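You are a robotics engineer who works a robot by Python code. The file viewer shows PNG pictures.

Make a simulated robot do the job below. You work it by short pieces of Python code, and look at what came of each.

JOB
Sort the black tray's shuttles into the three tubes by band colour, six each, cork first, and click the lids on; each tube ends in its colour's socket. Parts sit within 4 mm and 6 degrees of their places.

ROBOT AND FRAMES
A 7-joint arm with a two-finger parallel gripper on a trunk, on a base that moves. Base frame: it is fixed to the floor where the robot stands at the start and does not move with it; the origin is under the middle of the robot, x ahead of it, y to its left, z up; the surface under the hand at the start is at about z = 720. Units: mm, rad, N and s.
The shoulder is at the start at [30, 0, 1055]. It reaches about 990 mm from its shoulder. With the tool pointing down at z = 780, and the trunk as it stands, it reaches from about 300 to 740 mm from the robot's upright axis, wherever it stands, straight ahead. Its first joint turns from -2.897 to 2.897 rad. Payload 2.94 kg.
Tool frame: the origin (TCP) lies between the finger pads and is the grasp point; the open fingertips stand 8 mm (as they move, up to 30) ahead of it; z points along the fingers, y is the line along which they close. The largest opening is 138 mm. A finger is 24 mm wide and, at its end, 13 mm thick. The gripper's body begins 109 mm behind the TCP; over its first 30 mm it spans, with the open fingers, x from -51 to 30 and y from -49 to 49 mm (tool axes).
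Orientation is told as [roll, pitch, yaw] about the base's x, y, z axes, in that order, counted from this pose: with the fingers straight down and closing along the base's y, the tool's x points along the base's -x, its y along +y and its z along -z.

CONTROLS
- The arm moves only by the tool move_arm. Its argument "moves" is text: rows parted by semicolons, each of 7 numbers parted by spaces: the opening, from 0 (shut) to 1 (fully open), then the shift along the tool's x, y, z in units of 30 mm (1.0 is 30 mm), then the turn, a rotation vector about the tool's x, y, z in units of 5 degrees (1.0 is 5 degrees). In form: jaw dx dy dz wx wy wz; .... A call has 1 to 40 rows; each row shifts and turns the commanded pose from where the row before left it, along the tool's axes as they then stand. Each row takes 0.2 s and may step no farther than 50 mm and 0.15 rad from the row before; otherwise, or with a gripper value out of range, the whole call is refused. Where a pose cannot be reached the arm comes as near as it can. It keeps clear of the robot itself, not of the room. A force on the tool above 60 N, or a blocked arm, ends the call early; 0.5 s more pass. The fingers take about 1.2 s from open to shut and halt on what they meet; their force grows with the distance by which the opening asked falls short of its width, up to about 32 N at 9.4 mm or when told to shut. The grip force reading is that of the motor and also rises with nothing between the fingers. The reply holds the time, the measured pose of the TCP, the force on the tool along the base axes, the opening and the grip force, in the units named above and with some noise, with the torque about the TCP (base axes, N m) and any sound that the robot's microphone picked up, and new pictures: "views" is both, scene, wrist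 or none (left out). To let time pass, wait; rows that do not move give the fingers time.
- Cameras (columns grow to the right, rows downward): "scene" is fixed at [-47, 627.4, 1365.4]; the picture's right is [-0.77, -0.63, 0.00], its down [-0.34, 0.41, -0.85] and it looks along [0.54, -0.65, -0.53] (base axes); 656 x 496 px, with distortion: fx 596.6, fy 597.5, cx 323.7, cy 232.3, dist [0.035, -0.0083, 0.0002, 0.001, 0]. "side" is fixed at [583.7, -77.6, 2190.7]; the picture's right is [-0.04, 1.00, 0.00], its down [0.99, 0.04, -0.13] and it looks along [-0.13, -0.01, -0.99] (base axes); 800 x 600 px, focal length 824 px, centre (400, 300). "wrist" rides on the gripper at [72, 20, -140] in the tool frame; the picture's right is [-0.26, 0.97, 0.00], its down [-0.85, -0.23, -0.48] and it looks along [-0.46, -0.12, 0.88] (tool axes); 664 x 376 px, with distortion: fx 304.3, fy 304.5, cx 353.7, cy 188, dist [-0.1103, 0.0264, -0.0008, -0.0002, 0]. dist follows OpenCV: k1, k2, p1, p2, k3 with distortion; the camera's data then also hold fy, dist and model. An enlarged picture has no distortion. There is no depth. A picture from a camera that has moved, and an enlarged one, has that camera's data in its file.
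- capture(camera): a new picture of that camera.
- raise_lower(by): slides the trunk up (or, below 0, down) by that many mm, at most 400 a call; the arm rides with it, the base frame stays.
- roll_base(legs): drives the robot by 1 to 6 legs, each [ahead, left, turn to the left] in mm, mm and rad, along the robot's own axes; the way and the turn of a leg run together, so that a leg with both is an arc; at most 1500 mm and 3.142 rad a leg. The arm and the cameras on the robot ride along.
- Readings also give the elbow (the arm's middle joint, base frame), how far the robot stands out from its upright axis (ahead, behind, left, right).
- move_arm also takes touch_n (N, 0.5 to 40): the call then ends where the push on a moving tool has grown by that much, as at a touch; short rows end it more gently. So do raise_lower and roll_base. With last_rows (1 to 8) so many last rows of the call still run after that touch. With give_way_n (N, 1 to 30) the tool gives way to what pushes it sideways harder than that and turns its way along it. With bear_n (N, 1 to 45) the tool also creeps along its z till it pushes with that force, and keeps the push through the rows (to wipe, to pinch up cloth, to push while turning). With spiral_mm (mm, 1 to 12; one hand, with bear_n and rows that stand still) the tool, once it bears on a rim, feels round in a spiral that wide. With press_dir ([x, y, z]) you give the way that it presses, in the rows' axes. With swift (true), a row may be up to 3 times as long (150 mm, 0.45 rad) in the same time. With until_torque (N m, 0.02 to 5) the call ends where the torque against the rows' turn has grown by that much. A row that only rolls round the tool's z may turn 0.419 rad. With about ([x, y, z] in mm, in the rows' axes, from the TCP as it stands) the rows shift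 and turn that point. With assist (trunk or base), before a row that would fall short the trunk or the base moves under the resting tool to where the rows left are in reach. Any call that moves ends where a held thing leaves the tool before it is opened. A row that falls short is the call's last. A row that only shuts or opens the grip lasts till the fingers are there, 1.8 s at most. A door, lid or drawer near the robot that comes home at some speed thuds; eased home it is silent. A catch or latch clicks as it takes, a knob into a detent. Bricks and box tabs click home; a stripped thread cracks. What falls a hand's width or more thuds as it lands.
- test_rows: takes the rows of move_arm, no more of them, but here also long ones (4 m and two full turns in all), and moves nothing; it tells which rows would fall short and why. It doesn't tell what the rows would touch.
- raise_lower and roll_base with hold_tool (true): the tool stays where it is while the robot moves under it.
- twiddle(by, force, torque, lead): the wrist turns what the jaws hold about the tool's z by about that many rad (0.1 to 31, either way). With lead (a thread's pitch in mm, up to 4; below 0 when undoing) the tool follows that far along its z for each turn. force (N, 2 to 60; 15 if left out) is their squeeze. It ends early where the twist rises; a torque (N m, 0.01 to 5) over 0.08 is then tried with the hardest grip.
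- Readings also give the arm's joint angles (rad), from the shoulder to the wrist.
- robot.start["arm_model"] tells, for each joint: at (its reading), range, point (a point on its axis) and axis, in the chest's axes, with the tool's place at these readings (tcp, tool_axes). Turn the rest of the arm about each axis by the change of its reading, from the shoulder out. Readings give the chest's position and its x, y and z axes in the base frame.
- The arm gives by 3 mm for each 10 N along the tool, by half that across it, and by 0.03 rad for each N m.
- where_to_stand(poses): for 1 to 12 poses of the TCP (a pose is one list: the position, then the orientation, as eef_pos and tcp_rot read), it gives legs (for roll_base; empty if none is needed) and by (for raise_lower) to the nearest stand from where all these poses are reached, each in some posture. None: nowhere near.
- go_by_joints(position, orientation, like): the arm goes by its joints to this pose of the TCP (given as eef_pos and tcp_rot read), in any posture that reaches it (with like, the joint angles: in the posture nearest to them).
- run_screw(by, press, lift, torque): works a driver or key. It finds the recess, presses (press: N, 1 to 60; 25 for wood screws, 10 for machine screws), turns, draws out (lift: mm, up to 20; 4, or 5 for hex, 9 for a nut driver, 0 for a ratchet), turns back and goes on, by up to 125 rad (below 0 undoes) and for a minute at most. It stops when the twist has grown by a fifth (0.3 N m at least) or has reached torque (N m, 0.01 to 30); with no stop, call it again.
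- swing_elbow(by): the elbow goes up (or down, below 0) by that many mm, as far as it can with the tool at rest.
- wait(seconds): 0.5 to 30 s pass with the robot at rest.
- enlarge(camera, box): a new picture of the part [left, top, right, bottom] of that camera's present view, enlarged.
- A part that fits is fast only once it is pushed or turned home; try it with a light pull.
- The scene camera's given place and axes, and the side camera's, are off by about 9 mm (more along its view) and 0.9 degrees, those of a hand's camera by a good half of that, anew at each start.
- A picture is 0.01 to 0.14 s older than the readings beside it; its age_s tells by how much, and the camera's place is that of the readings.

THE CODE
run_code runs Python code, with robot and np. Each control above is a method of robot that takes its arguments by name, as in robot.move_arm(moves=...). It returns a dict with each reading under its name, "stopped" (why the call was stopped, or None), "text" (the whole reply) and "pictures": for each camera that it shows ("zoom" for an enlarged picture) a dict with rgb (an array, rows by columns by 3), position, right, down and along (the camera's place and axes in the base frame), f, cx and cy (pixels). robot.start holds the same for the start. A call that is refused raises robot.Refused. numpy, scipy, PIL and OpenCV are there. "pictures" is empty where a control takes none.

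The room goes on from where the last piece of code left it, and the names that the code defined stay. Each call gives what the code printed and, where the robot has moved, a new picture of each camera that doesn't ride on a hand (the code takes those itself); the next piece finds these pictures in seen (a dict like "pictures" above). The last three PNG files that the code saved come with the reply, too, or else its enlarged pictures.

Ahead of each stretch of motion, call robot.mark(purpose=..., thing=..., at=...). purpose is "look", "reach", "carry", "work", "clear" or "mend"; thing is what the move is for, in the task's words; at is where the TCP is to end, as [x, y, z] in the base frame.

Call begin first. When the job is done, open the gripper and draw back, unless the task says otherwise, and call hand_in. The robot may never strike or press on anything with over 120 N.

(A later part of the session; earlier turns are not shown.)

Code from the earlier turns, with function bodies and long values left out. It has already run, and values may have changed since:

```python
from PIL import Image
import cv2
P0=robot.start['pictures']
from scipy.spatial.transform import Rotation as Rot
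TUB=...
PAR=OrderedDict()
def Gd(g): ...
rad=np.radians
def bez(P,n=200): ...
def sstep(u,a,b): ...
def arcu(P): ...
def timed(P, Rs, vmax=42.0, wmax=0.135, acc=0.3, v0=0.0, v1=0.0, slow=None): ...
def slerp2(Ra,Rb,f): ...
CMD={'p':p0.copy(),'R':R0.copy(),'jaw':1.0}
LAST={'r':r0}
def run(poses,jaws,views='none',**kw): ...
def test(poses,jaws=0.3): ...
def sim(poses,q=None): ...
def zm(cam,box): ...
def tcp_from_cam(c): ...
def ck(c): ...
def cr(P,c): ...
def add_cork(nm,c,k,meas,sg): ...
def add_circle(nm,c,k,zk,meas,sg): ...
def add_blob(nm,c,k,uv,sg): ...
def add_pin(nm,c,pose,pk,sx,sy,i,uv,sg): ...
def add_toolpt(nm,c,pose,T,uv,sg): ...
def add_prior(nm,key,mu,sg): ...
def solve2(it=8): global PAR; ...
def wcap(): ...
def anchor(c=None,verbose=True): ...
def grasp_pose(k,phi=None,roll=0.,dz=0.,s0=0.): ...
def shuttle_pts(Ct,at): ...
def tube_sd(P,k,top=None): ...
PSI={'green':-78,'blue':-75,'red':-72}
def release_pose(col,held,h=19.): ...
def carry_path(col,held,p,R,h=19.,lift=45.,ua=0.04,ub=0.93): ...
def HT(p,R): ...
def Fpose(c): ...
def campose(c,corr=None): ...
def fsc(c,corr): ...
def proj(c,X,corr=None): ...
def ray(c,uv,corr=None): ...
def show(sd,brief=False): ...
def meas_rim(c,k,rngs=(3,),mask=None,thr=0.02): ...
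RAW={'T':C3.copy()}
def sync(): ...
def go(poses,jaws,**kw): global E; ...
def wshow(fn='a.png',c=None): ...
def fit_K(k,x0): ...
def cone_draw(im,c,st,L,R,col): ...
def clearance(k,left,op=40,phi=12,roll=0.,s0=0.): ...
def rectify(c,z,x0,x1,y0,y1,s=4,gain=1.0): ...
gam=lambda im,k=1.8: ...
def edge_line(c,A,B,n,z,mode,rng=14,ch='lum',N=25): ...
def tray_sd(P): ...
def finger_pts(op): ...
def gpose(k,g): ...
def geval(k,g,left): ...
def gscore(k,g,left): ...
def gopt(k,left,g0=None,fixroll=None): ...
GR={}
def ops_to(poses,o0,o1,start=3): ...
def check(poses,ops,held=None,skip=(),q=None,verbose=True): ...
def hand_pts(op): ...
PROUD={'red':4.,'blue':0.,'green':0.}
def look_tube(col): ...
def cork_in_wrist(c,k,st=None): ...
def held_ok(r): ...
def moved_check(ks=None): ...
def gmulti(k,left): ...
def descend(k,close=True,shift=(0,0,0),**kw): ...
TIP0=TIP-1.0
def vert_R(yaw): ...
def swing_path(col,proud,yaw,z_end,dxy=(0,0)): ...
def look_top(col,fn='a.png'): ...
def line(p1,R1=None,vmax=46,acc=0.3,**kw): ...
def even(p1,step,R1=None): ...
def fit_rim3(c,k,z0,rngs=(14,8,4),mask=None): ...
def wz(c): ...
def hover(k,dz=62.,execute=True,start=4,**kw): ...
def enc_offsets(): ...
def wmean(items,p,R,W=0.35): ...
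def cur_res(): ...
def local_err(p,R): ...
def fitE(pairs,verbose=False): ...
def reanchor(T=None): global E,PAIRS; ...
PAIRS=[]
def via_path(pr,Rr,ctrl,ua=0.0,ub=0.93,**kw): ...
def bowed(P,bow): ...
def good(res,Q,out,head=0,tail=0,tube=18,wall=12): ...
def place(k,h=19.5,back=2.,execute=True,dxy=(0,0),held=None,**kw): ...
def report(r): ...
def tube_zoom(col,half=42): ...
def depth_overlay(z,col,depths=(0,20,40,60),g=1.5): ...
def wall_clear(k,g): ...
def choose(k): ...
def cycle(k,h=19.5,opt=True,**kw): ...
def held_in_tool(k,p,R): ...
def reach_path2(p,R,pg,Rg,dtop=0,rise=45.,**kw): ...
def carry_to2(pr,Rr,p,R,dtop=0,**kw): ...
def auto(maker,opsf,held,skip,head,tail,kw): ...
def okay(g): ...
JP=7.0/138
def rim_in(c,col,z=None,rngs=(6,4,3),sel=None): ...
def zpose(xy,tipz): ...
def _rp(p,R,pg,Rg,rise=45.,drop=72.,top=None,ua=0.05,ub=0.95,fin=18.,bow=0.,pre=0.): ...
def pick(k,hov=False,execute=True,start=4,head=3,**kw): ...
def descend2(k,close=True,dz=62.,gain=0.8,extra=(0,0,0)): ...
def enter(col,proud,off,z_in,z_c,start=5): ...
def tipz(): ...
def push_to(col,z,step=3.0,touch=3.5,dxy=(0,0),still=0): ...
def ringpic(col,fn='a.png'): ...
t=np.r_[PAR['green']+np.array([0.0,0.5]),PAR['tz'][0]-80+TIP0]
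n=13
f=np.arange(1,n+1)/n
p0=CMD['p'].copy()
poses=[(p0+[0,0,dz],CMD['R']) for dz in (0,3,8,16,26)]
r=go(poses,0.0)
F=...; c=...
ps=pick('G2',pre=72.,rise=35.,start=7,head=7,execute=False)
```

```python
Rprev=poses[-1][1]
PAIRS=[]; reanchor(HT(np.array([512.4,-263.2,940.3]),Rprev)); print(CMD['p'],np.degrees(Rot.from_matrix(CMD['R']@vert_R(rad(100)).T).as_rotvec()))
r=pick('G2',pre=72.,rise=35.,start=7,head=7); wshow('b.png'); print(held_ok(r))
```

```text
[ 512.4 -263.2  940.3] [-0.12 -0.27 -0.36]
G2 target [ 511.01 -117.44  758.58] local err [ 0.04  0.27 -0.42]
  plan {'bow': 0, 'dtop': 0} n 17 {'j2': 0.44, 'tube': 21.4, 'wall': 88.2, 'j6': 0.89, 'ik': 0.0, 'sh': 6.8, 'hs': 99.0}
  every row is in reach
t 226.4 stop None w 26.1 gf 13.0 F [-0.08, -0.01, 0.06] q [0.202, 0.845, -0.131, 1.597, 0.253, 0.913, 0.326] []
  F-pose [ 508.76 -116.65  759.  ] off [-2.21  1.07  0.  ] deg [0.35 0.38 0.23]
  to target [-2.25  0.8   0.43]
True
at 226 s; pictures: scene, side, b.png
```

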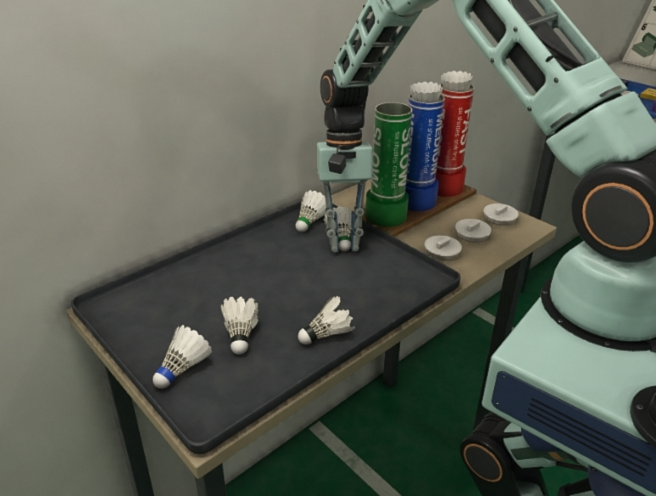

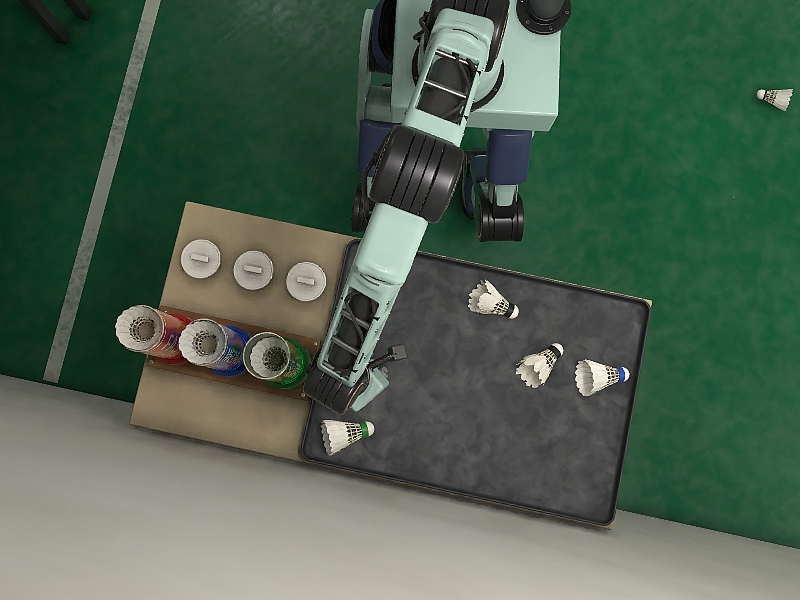

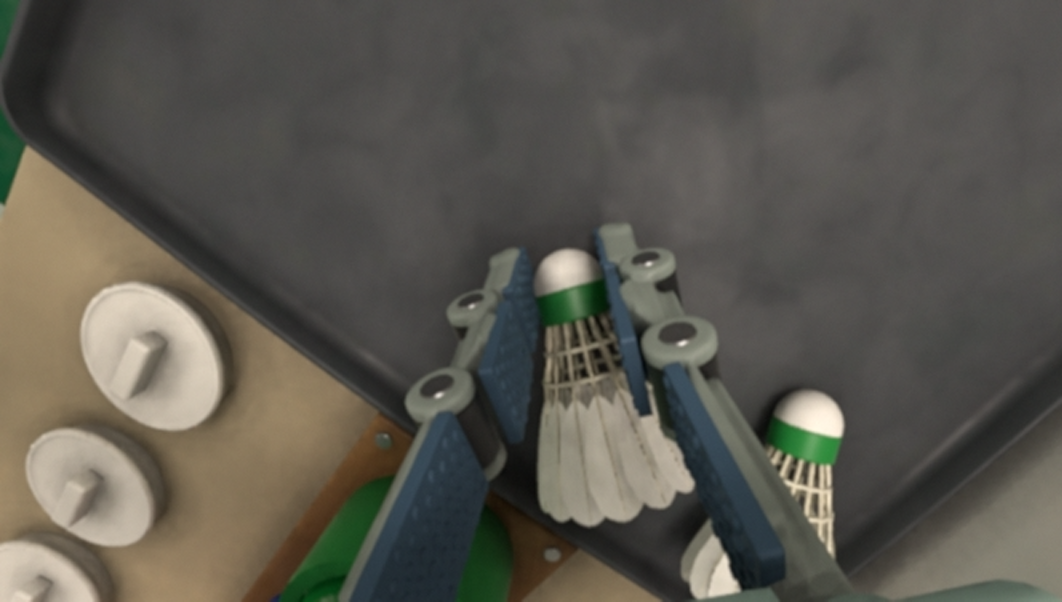

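```python
def tube_views(cols=('green','blue','red'),fn='a.png'):
    out={}; A=[];B=[]
    for col in cols:
        uv=proj(dict(P0['side'],cam='side'),np.r_[PAR[col],967]); zs=zm('side',[uv[0]-40,uv[1]-30,uv[0]+40,uv[1]+30])
        uv=proj(dict(P0['scene'],cam='scene'),np.r_[PAR[col],970]); zc=zm('scene',[uv[0]-32,uv[1]-24,uv[0]+32,uv[1]+24])
        a=rim_in(zs,col); b=rim_in(zc,col); print(col,'side',(a[0]-PAR[col]).round(2),a[1],round(a[2],2),'scene',(b[0]-PAR[col]).round(2),b[1],round(b[2],2))
        out[col]=(zs,zc); A.append(cv2.resize(gam(zs['rgb'],1.2),(620,465))); B.append(cv2.resize(gam(zc['rgb'],1.4),(620,465)))
    Image.fromarray(np.vstack([np.hstack(A),np.hstack(B)])).save(fn); return out
TV=tube_views()
```

```text
green side [0.23 0.38] 30 0.5 scene [0.02 0.11] 33 0.69
blue side [ 0.03 -0.25] 24 0.5 scene [-0.14  1.05] 19 0.46
red side [-0.45  0.71] 22 1.09 scene [-0.65  1.43] 16 0.28
at 226 s; pictures: a.png
```

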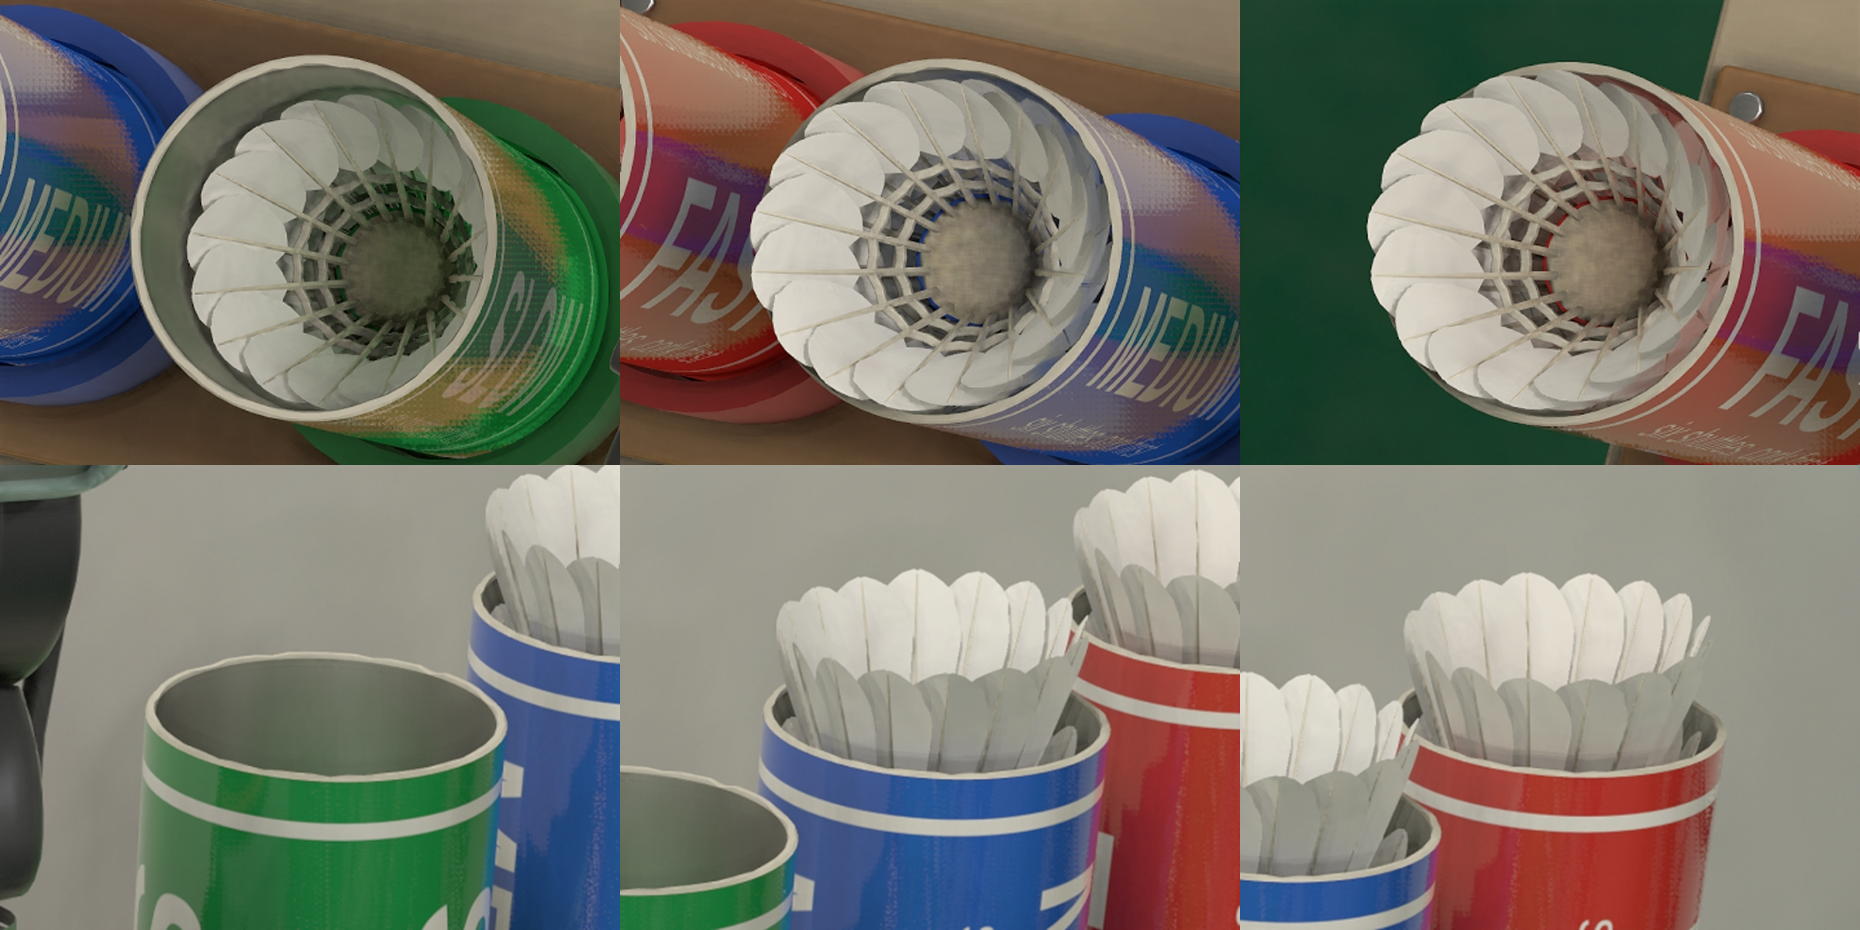

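```python
r=place('G2',h=19.5); look_top('green'); moved_check()
```

```text
G2 held (array([ 0.  ,  0.  , 18.69]), array([0.9 , 0.  , 0.44])) target [ 507.64 -245.16  995.29]
  plan {'bow': 0, 'dtop': 0} n 17 {'j2': 0.27, 'tube': 22.1, 'wall': 89.0, 'j6': 0.85, 'ik': 0.0, 'sh': 64.3, 'hs': 27.1}
  every row is in reach
t 230.9 stop None w 80.7 gf 0.0 F [0.12, 0.25, -0.2] q [-0.707, 0.611, -0.888, 2.033, -1.089, 0.7, 2.218] []
  F-pose [ 506.73 -243.77  996.65] off [-0.92  1.16  1.85] deg [0.12 0.22 0.08]
  to target [-0.91  1.39  1.36]
changed or hidden: {'K1': (0.52, 0, 0)}
at 231 s; pictures: scene, side, a.png
```

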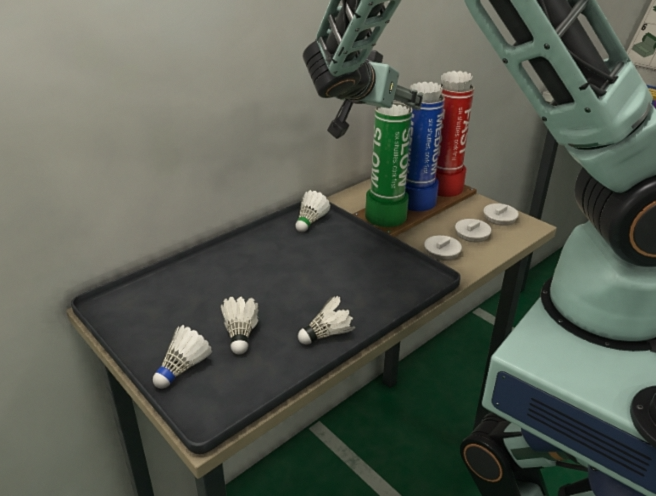

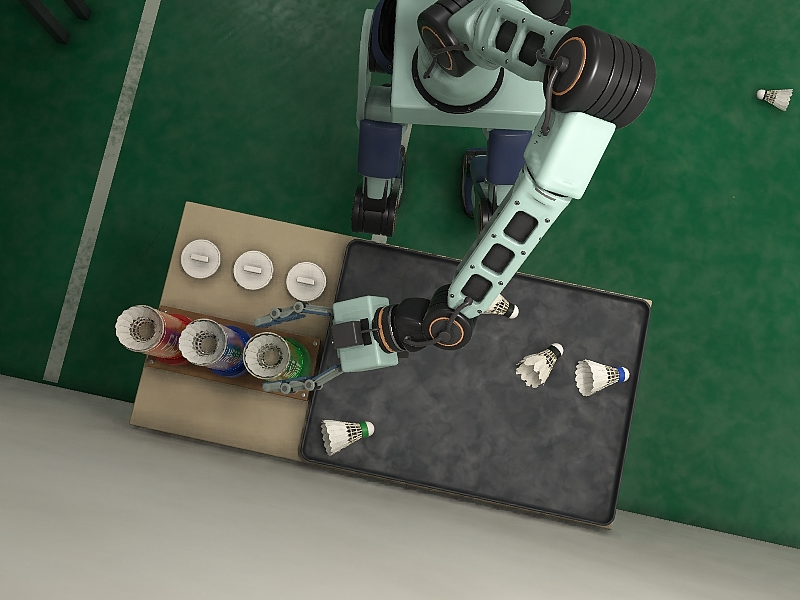

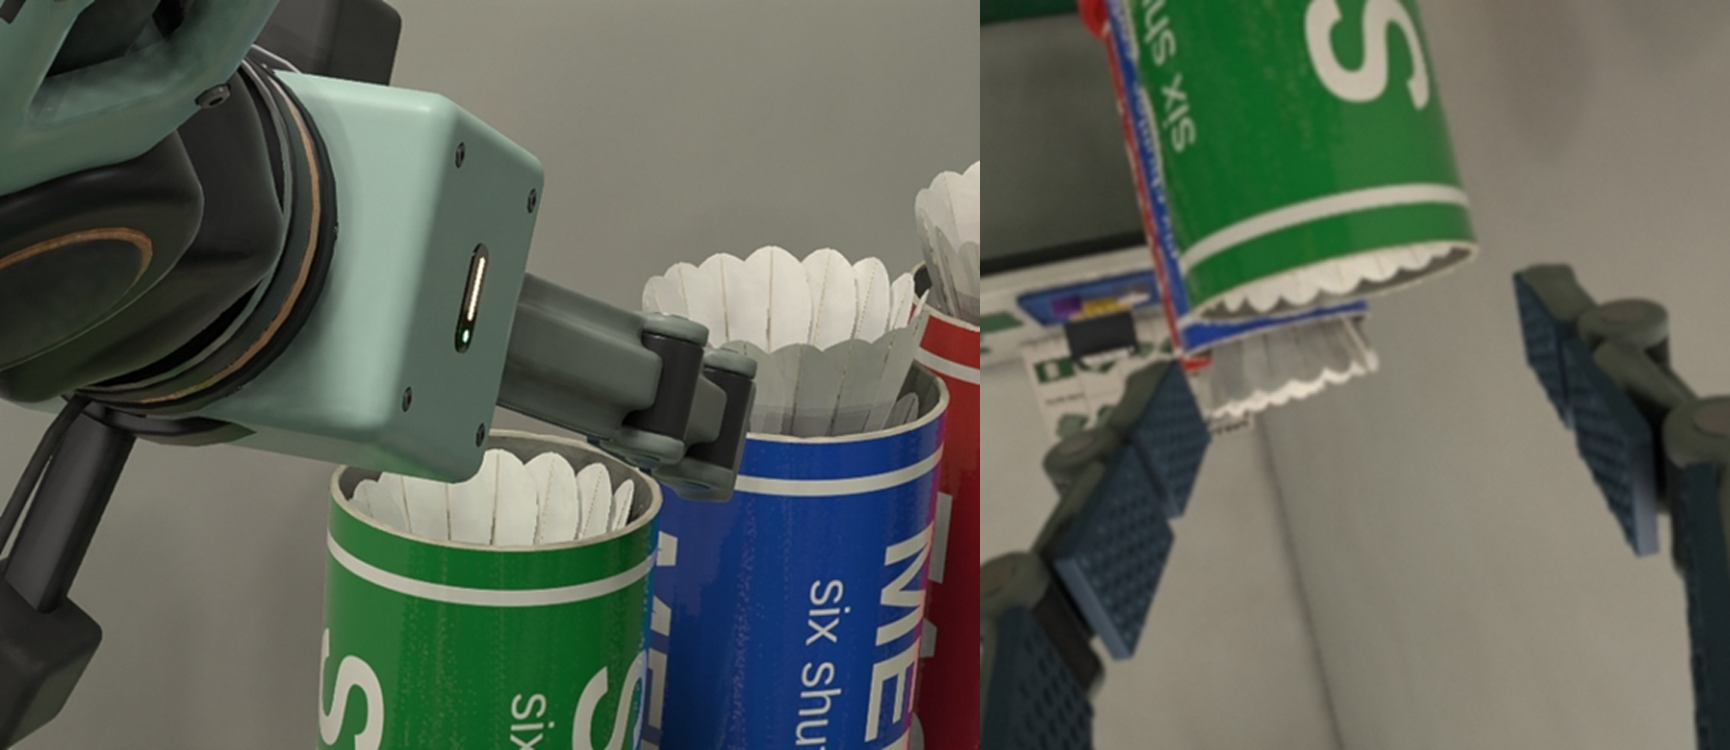

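```python
choose('G4'); r=pick('G4'); wshow('b.png'); print(held_ok(r))
```

```text
G4 [10.  -4.   6.6  0.   0.  39. ] wall 24.1 {'floor': 2.1, 'gap': 6.5, 'own': 6.5}
G4 target [ 615.31 -121.09  760.04] local err [ 0.1   0.05 -0.55]
  plan {'bow': 0, 'dtop': 0} n 18 {'j2': 0.36, 'tube': 30.4, 'wall': 24.2, 'j6': 0.91, 'ik': 0.0, 'sh': 6.1, 'hs': 99.0}
  every row is in reach
t 235.4 stop None w 26.1 gf 12.2 F [-0.04, 0.14, 0.29] q [0.246, 0.977, -0.072, 1.299, 0.307, 0.93, 0.799] []
  F-pose [ 615.71 -121.76  760.01] off [ 0.51 -0.62 -0.59] deg [ 0.26 -0.01  0.03]
  to target [ 0.4  -0.67 -0.03]
True
at 235 s; pictures: scene, side, b.png
```

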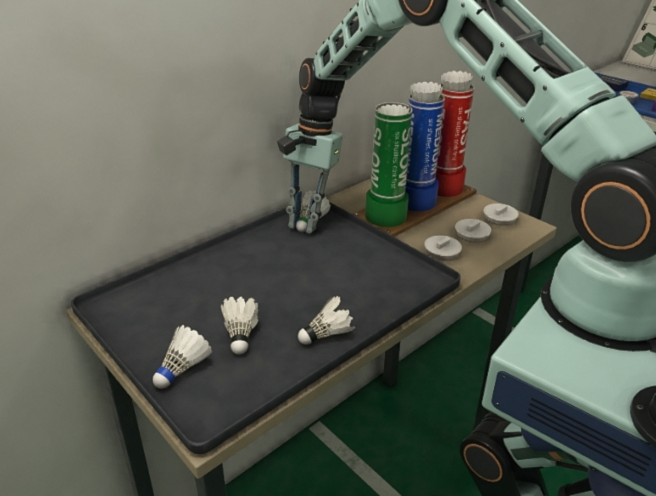

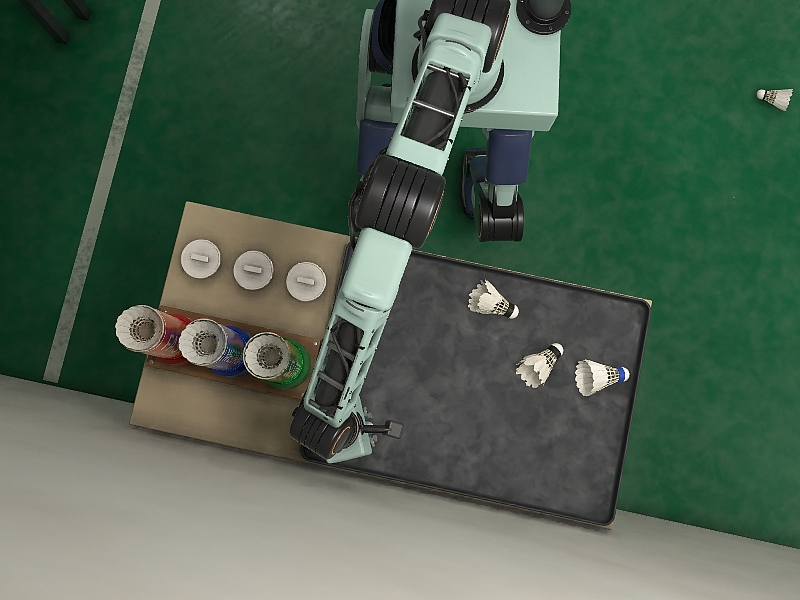

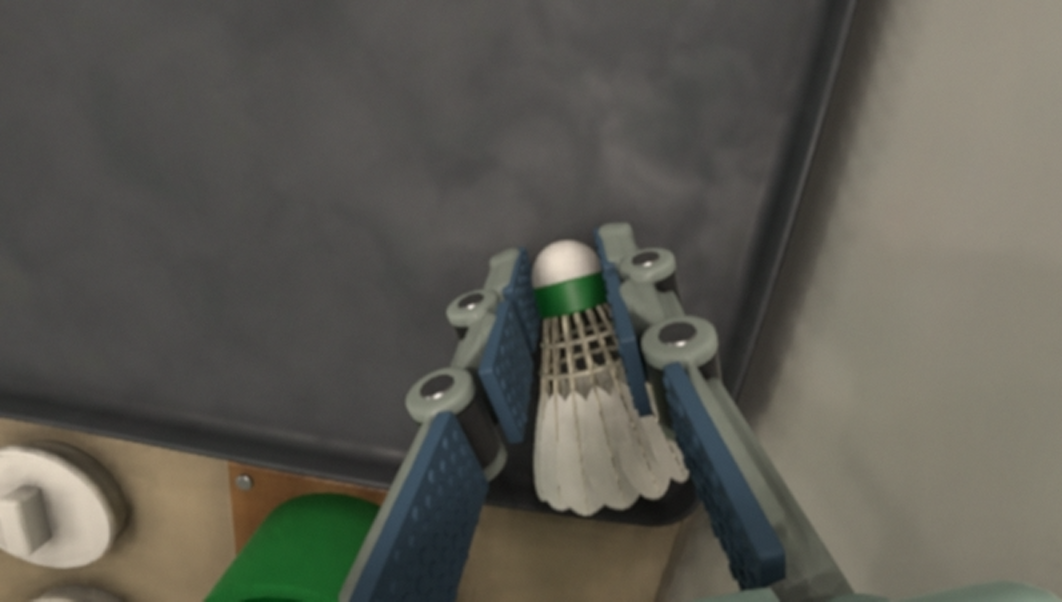

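```python
r=place('G4',h=19.5); look_top('green'); moved_check()
```

```text
G4 held (array([ 0.33,  0.  , 20.16]), array([ 0.91, -0.  ,  0.41])) target [ 507.33 -243.67  995.52]
  plan {'bow': 0, 'dtop': 0} n 16 {'j2': 0.38, 'tube': 42.9, 'wall': 24.1, 'j6': 0.93, 'ik': 0.0, 'sh': 99.0, 'hs': 99.0}
  every row is in reach
t 239.7 stop None w 80.5 gf 0.1 F [0.08, 0.12, -0.07] q [-0.78, 0.686, -0.979, 2.047, -1.065, 0.651, 2.246] []
  F-pose [ 507.13 -244.39  993.94] off [-0.27 -0.85 -1.02] deg [ 0.24 -0.15  0.3 ]
  to target [-0.2  -0.71 -1.58]
changed or hidden: {'K1': (0.15, 6, 6)}
at 240 s; pictures: scene, side, a.png
```

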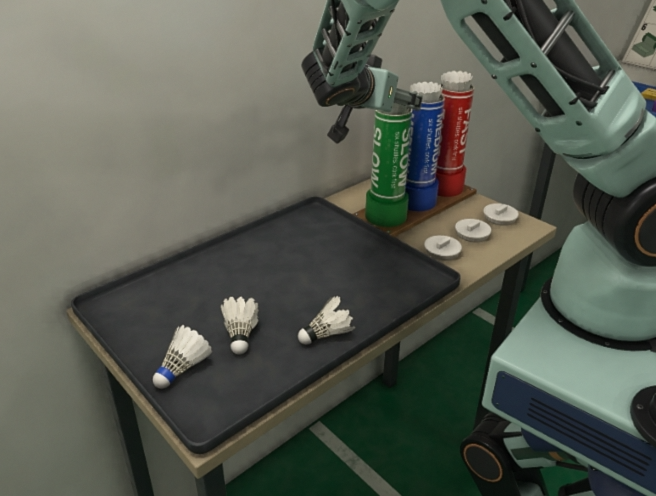

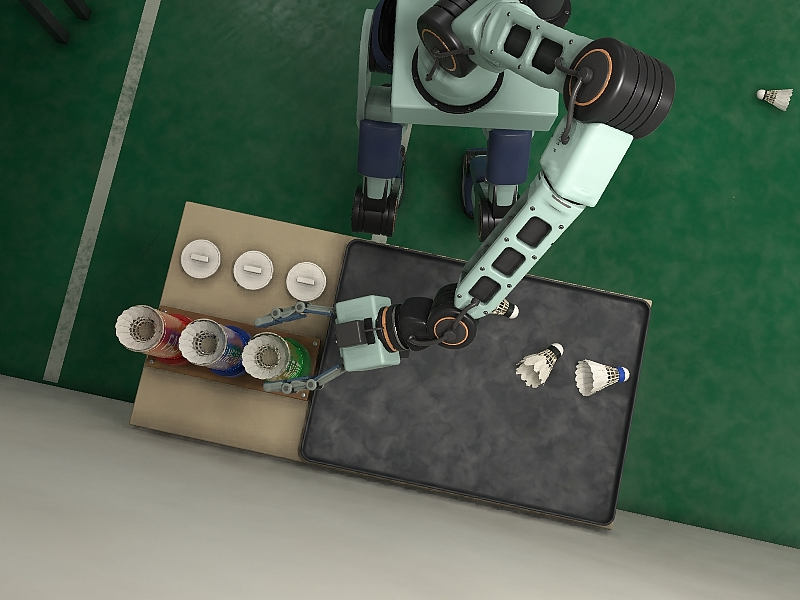

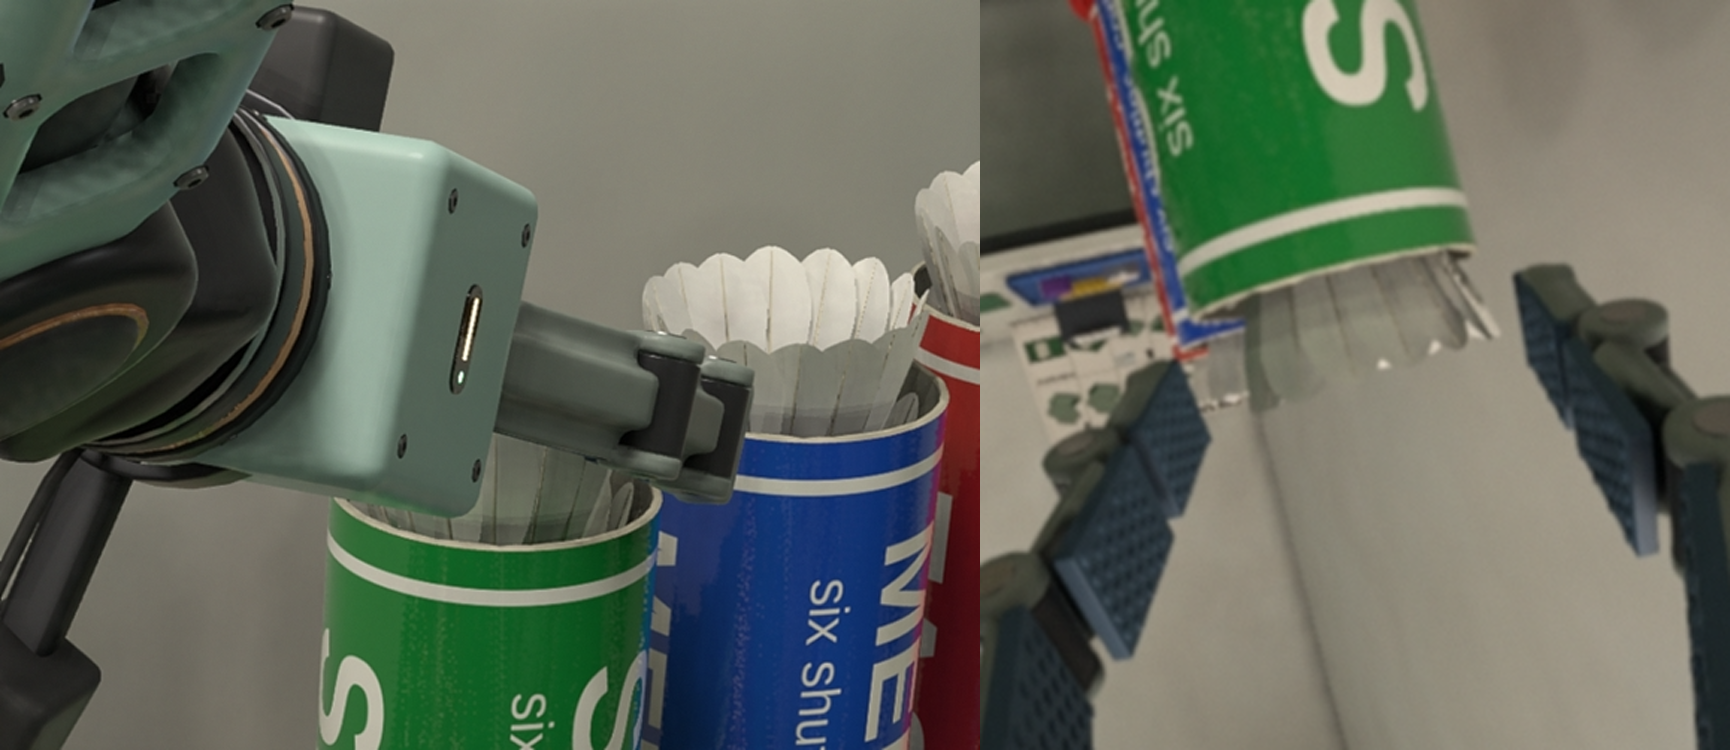

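```python
PROUD['green']=24.
choose('B4'); ps=pick('B4',execute=False); print(np.array([p for p,R in ps]).round())
ops=ops_to(ps,CMD['jaw']*138,GR['B4'][5],start=4); res,Q,out=check(ps,ops); print(np.round(out['tube']),np.round(out['tray'],1),np.round(out['sh'],1),np.round(ops))
moved_check(['K2','B4'])
```

```text
B4 [11.   0.   8.   0.  -0.3 38. ] wall 200.6 {'tray': 3.4, 'floor': 2.8, 'gap': 5.7, 'own': 5.7}
B4 target [498.28 317.06 758.64] local err [-0.03 -0.34 -0.28]
  plan {'bow': 0, 'dtop': 0} n 22 {'j2': 0.34, 'tube': 27.1, 'wall': 111.7, 'j6': 0.65, 'ik': 0.0, 'sh': 5.8, 'hs': 99.0}
  every row is in reach
[[ 507. -243. 1000.]
 [ 507. -236. 1013.]
 [ 507. -212. 1024.]
 [ 506. -175. 1029.]
 [ 506. -131. 1029.]
 [ 505.  -87. 1026.]
 [ 504.  -43. 1021.]
 [ 503.    0. 1015.]
 [ 503.   43. 1007.]
 [ 502.   86.  997.]
 [ 501.  129.  985.]
 [ 501.  171.  971.]
 [ 500.  211.  954.]
 [ 499.  250.  933.]
 [ 499.  285.  905.]
 [ 498.  309.  871.]
 [ 498.  317.  839.]
 [ 498.  317.  814.]
 [ 498.  317.  797.]
 [ 498.  317.  779.]
 [ 498.  317.  764.]
 [ 498.  317.  759.]]
n 22 {'tube': (4.2, 1), 'wall': (111.7, 0), 'sh': (5.8, 21), 'floor': (3.0, 21), 'held_sh': (99.0, 0), 'tray': (3.1, 21)} ikerr 0.0 min j6 0.65 end [-0.5   0.84  0.02  1.6   0.27  0.65  1.73]
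[  5.   4.   8.  27.  56.  94. 135. 178. 222. 268. 313. 358. 387. 410. 434. 433. 428. 421. 417. 413. 410. 409.] [280.3 287.3 296.4 304.1 311.3 314.9 304.8 293.6 281.4 268.2 254.  238.3 218.5 182.  145.3 107.3  73.9  49.9  32.7  15.7   3.1   3.1] [99.  99.  99.  99.  99.  99.  99.  99.  99.  99.  99.  99.  99.  99.  99.  99.  49.3 30.1 17.3  8.2  5.8  5.8] [80. 80. 80. 80. 38. 38. 38. 38. 38. 38. 38. 38. 38. 38. 38. 38. 38. 38. 38. 38. 38. 38.]
changed or hidden: {}
at 240 s; pictures: scene, side
```

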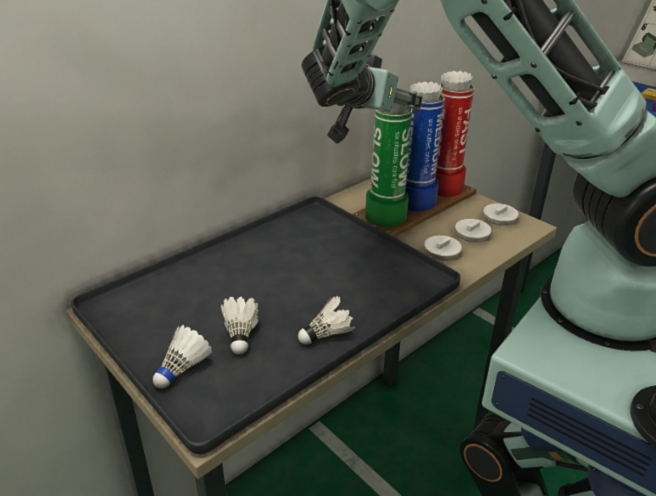

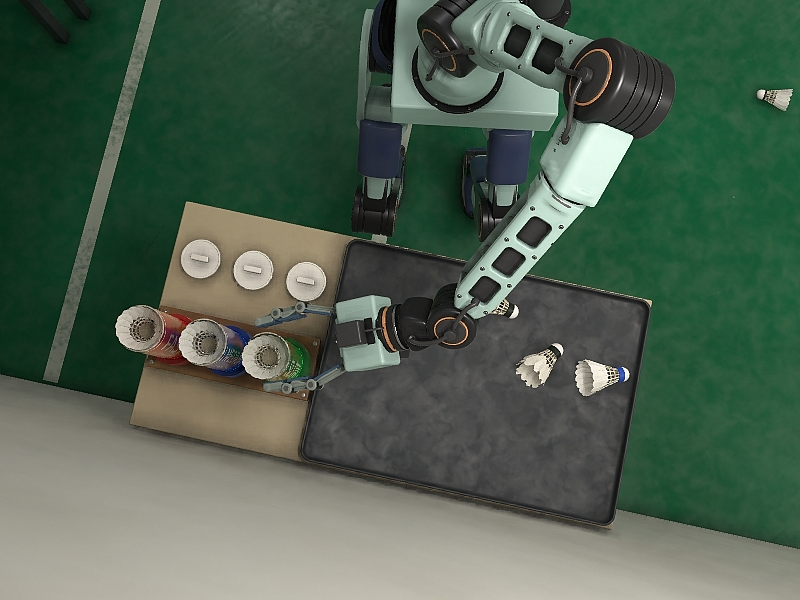

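```python
r=pick('B4',hov=True,start=5); LAST['aim']=LAST['aim'] if False else None
LAST['aim']=CMD['p'].copy(); wshow('b.png')
```

```text
B4 target [498.28 317.06 758.64] local err [-0.03 -0.34 -0.28]
  plan {'bow': 0, 'dtop': 0} n 19 {'j2': 0.34, 'tube': 28.5, 'wall': 111.7, 'j6': 0.77, 'ik': 0.0, 'sh': 35.3, 'hs': 99.0}
  every row is in reach
t 243.8 stop None w 37.6 gf 0.0 F [-0.7, 0.1, -0.4] q [-0.668, 0.742, -0.225, 1.588, 0.461, 0.808, 1.62] []
  F-pose [496.74 316.08 819.93] off [-1.57 -1.32 -0.99] deg [-0.16 -0.14  0.15]
  cork seen [-1.39 -0.92] 0.9 33 0.17 hand off [-1.54 -0.98 -0.71]
at 244 s; pictures: scene, side, b.png
```

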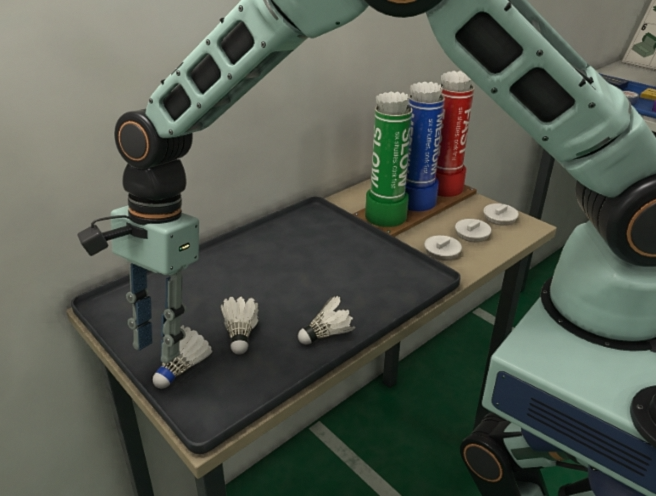

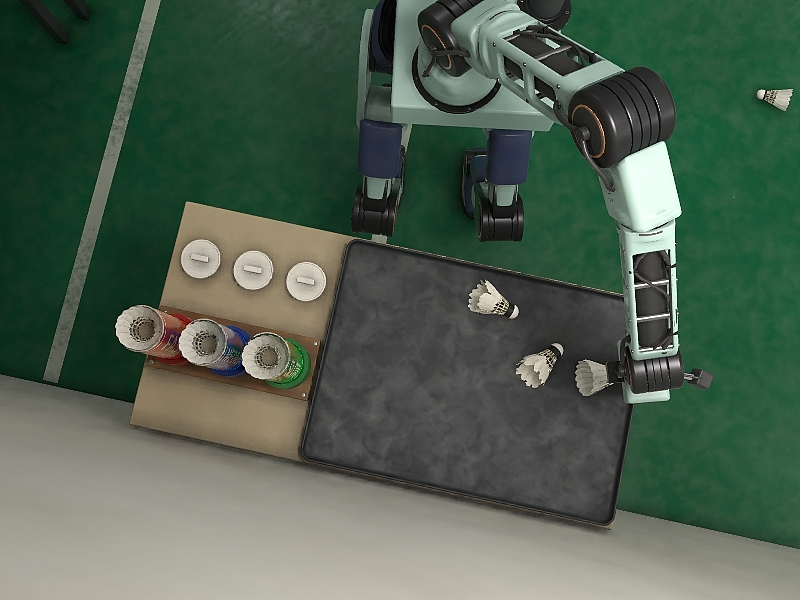

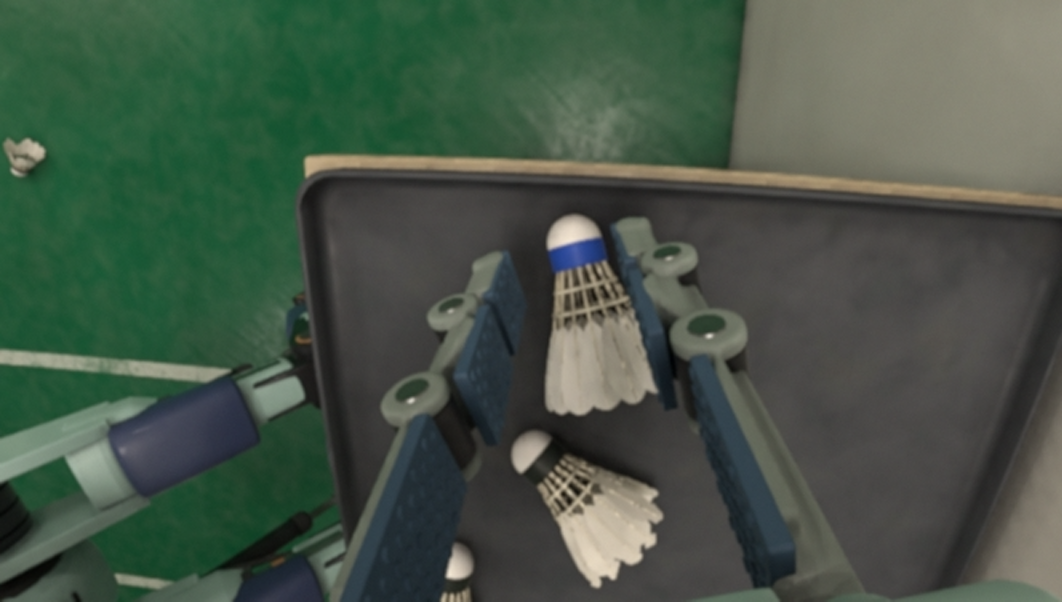

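```python
r=descend2('B4'); wshow('b.png'); print(held_ok(r))
TV=tube_views()
```

```text
rel [-0.15 -0.06 -0.28]
n 7 {'tube': (410.7, 6), 'wall': (201.2, 5), 'sh': (5.1, 5), 'floor': (2.8, 6), 'held_sh': (99.0, 0), 'tray': (3.4, 6)} ikerr 0.0 min j6 0.66 end [-0.51  0.84  0.    1.6   0.29  0.66  1.72]
t 246.0 stop None w 25.7 gf 12.8 F [-0.05, -0.07, 0.14] q [-0.642, 0.852, -0.185, 1.59, 0.501, 0.7, 1.573] []
  F-pose [497.5  318.05 757.16] off [-0.17  0.87 -1.57] deg [-0.05 -0.08  0.18]
  to target [-0.78  1.   -1.49]
True
green side [0.45 0.21] 19 0.54 scene [-0.23  0.36] 19 0.43
blue side [ 0.04 -0.24] 25 0.59 scene [-0.1   1.01] 20 0.66
numpy/_core/fromnumeric.py:3860: RuntimeWarning: Mean of empty slice.
  return _methods._mean(a, axis=axis, dtype=dtype,
numpy/_core/_methods.py:144: RuntimeWarning: invalid value encountered in scalar divide
  ret = ret.dtype.type(ret / rcount)
red side [-0.47  0.65] 22 1.02 scene [-10.78 -16.88] 0 nan
at 246 s; pictures: scene, side, b.png, a.png
```

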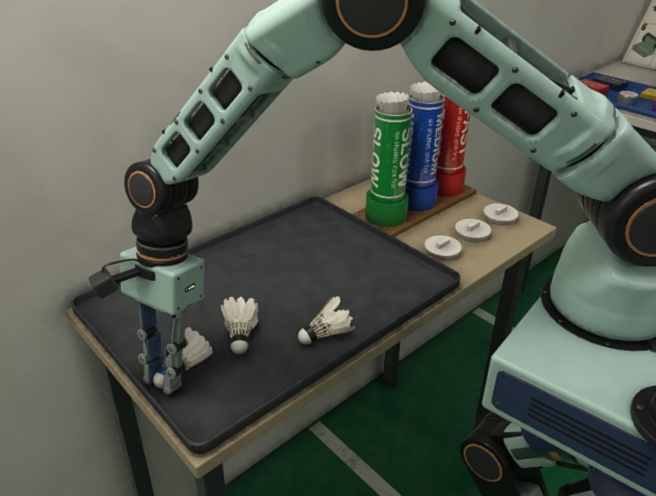

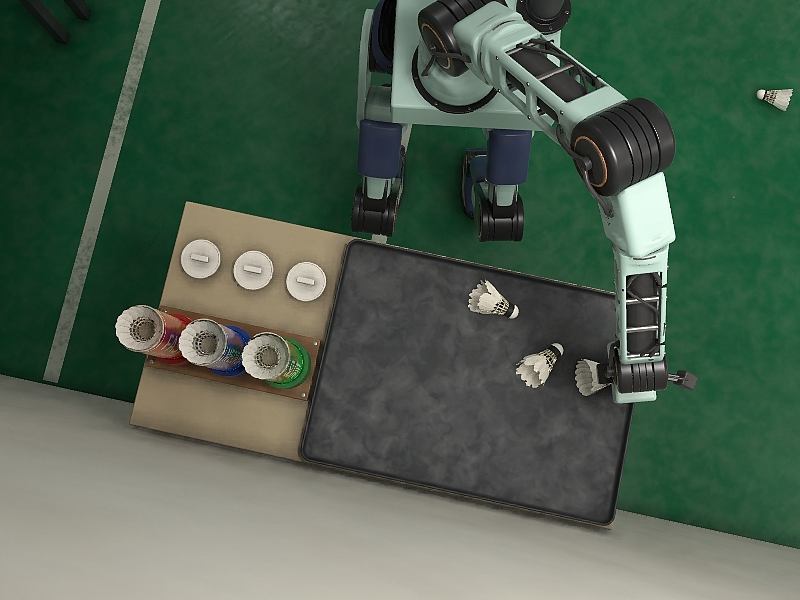

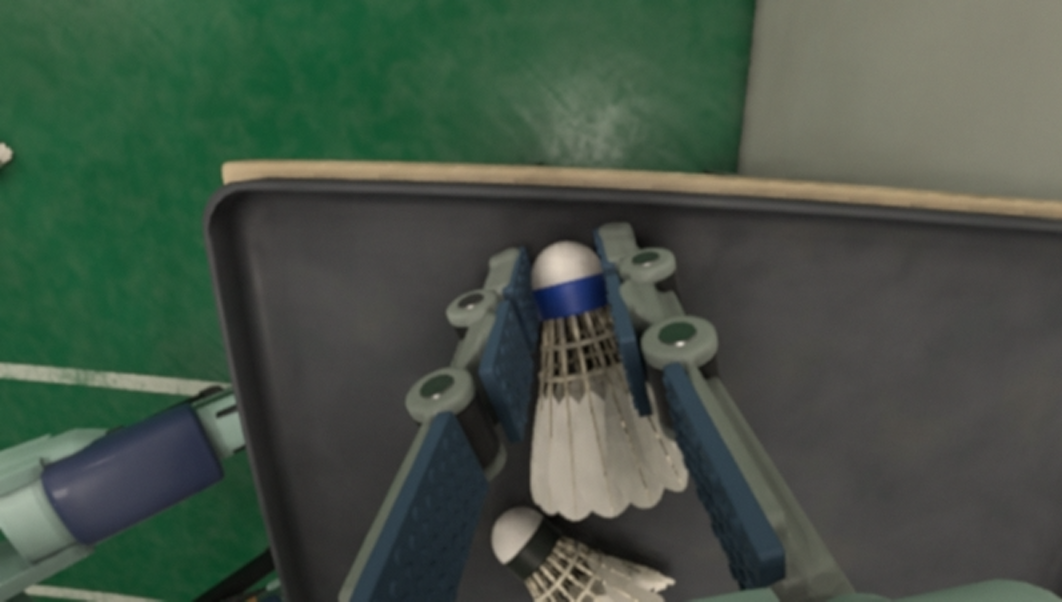

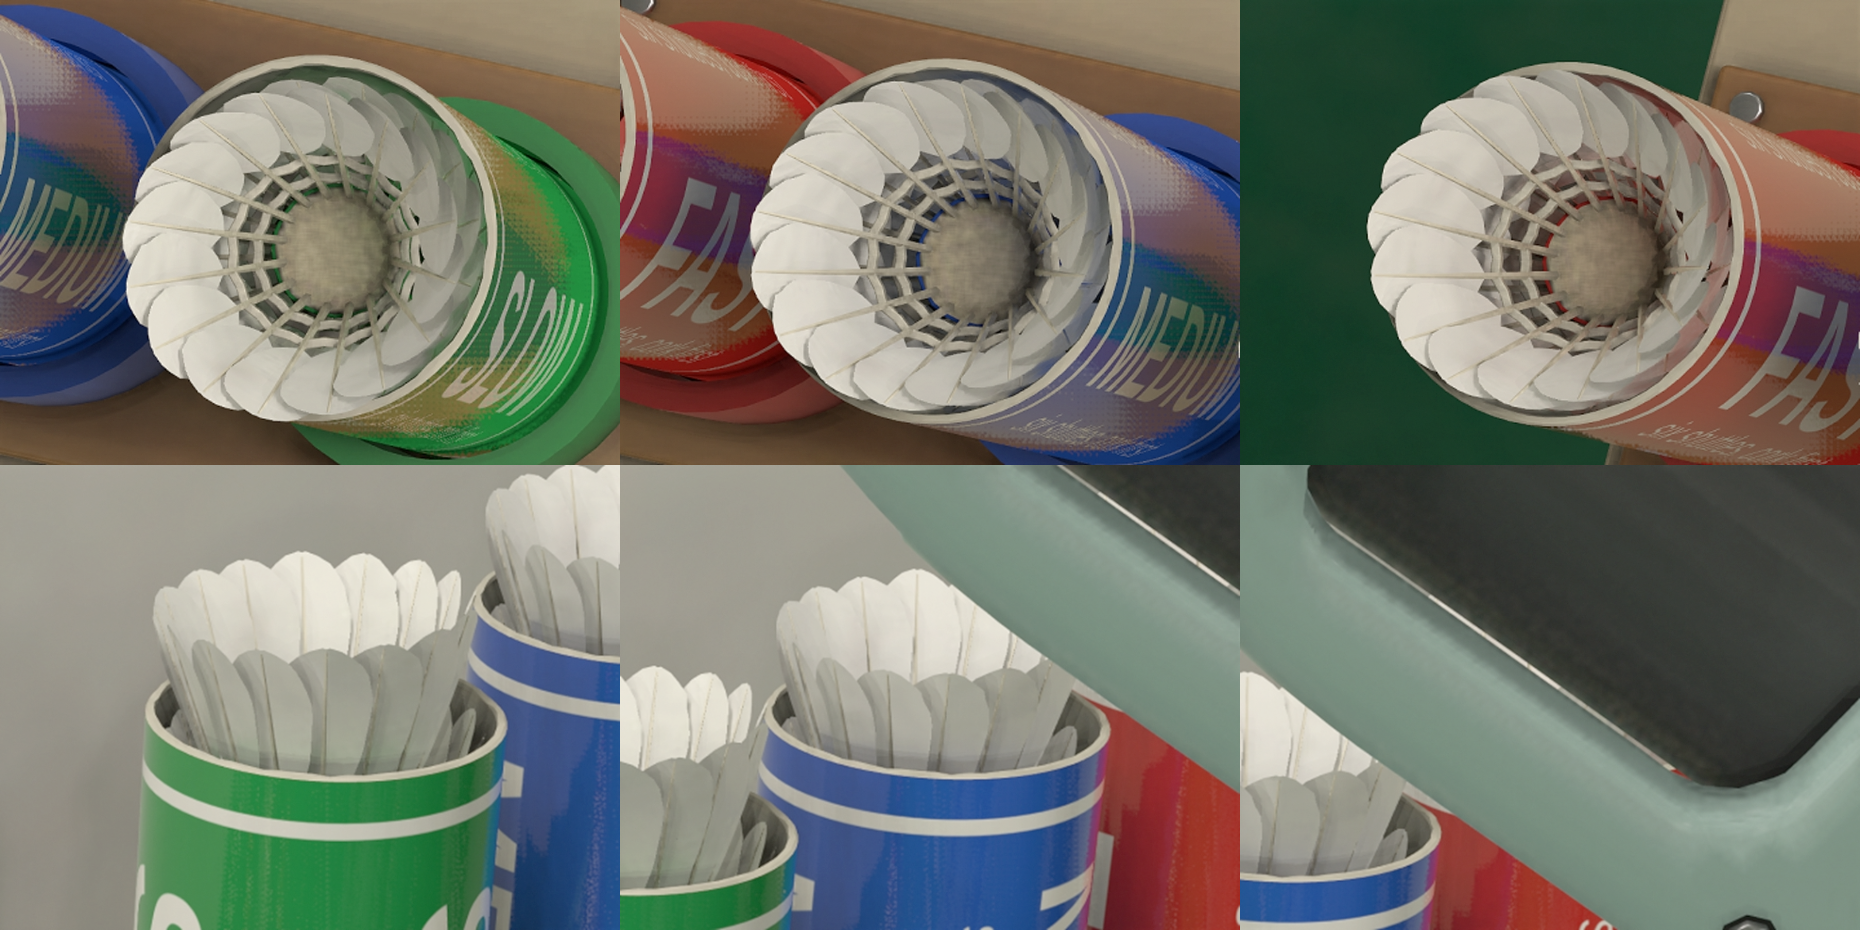

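```python
print(PSI)
ps=place('B4',h=40,execute=False)
held=held_in_tool('B4',LAST['F'][:3,3],LAST['F'][:3,:3])
res,Q,out=check(ps,26,held,['B4']); print(np.round(out['tube'])); print(np.round(out['held_sh']))
print(np.array([p for p,R in ps]).round())
pr,Rr=ps[-1]
for op in (26,50,80):
    X=hand_pts(op)@Rr.T+pr; print(op,{k:round(float(tube_sd(X,k,PAR['tz'][0]+PROUD[k]).min()),1) for k in TUB})
```

```text
{'green': -78, 'blue': -75, 'red': -72}
B4 held (array([ 0.  ,  0.  , 17.89]), array([0.91, 0.  , 0.42])) target [ 491.69 -340.52 1014.99]
  plan {'bow': 0, 'dtop': 0} n 23 {'j2': 0.22, 'tube': 39.9, 'wall': 133.0, 'j6': 0.67, 'ik': 0.0, 'sh': 84.2, 'hs': 27.7}
  every row is in reach
n 23 {'tube': (3.9, 22), 'wall': (133.0, 22), 'sh': (84.2, 0), 'floor': (5.2, 0), 'held_sh': (27.7, 0), 'tray': (5.0, 0)} ikerr 0.0 min j6 0.67 end [ 0.24  0.37 -0.01  2.09 -1.67  0.92  2.38]
[414. 417. 423. 429. 438. 416. 381. 343. 303. 263. 226. 192. 163. 140. 113.  77.  50.  42.  40.  36.  23.   9.   4.]
[28. 30. 39. 56. 99. 99. 99. 99. 99. 99. 99. 99. 99. 99. 99. 99. 99. 99. 99. 99. 99. 99. 99.]
[[ 498.  317.  764.]
 [ 498.  317.  780.]
 [ 498.  317.  806.]
 [ 498.  312.  842.]
 [ 497.  295.  883.]
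 [ 497.  268.  917.]
 [ 497.  234.  945.]
 [ 496.  197.  968.]
 [ 496.  157.  987.]
 [ 496.  116. 1003.]
 [ 495.   74. 1016.]
 [ 495.   31. 1027.]
 [ 495.  -12. 1037.]
 [ 494.  -55. 1044.]
 [ 494.  -99. 1050.]
 [ 493. -142. 1055.]
 [ 493. -186. 1057.]
 [ 493. -230. 1057.]
 [ 492. -274. 1054.]
 [ 492. -310. 1046.]
 [ 492. -333. 1034.]
 [ 492. -340. 1020.]
 [ 492. -340. 1015.]]
26 {'green': 22.6, 'blue': 3.9, 'red': 50.3}
50 {'green': 22.1, 'blue': 3.9, 'red': 49.3}
80 {'green': 22.7, 'blue': 6.3, 'red': 49.3}
at 246 s; pictures: scene, side
```

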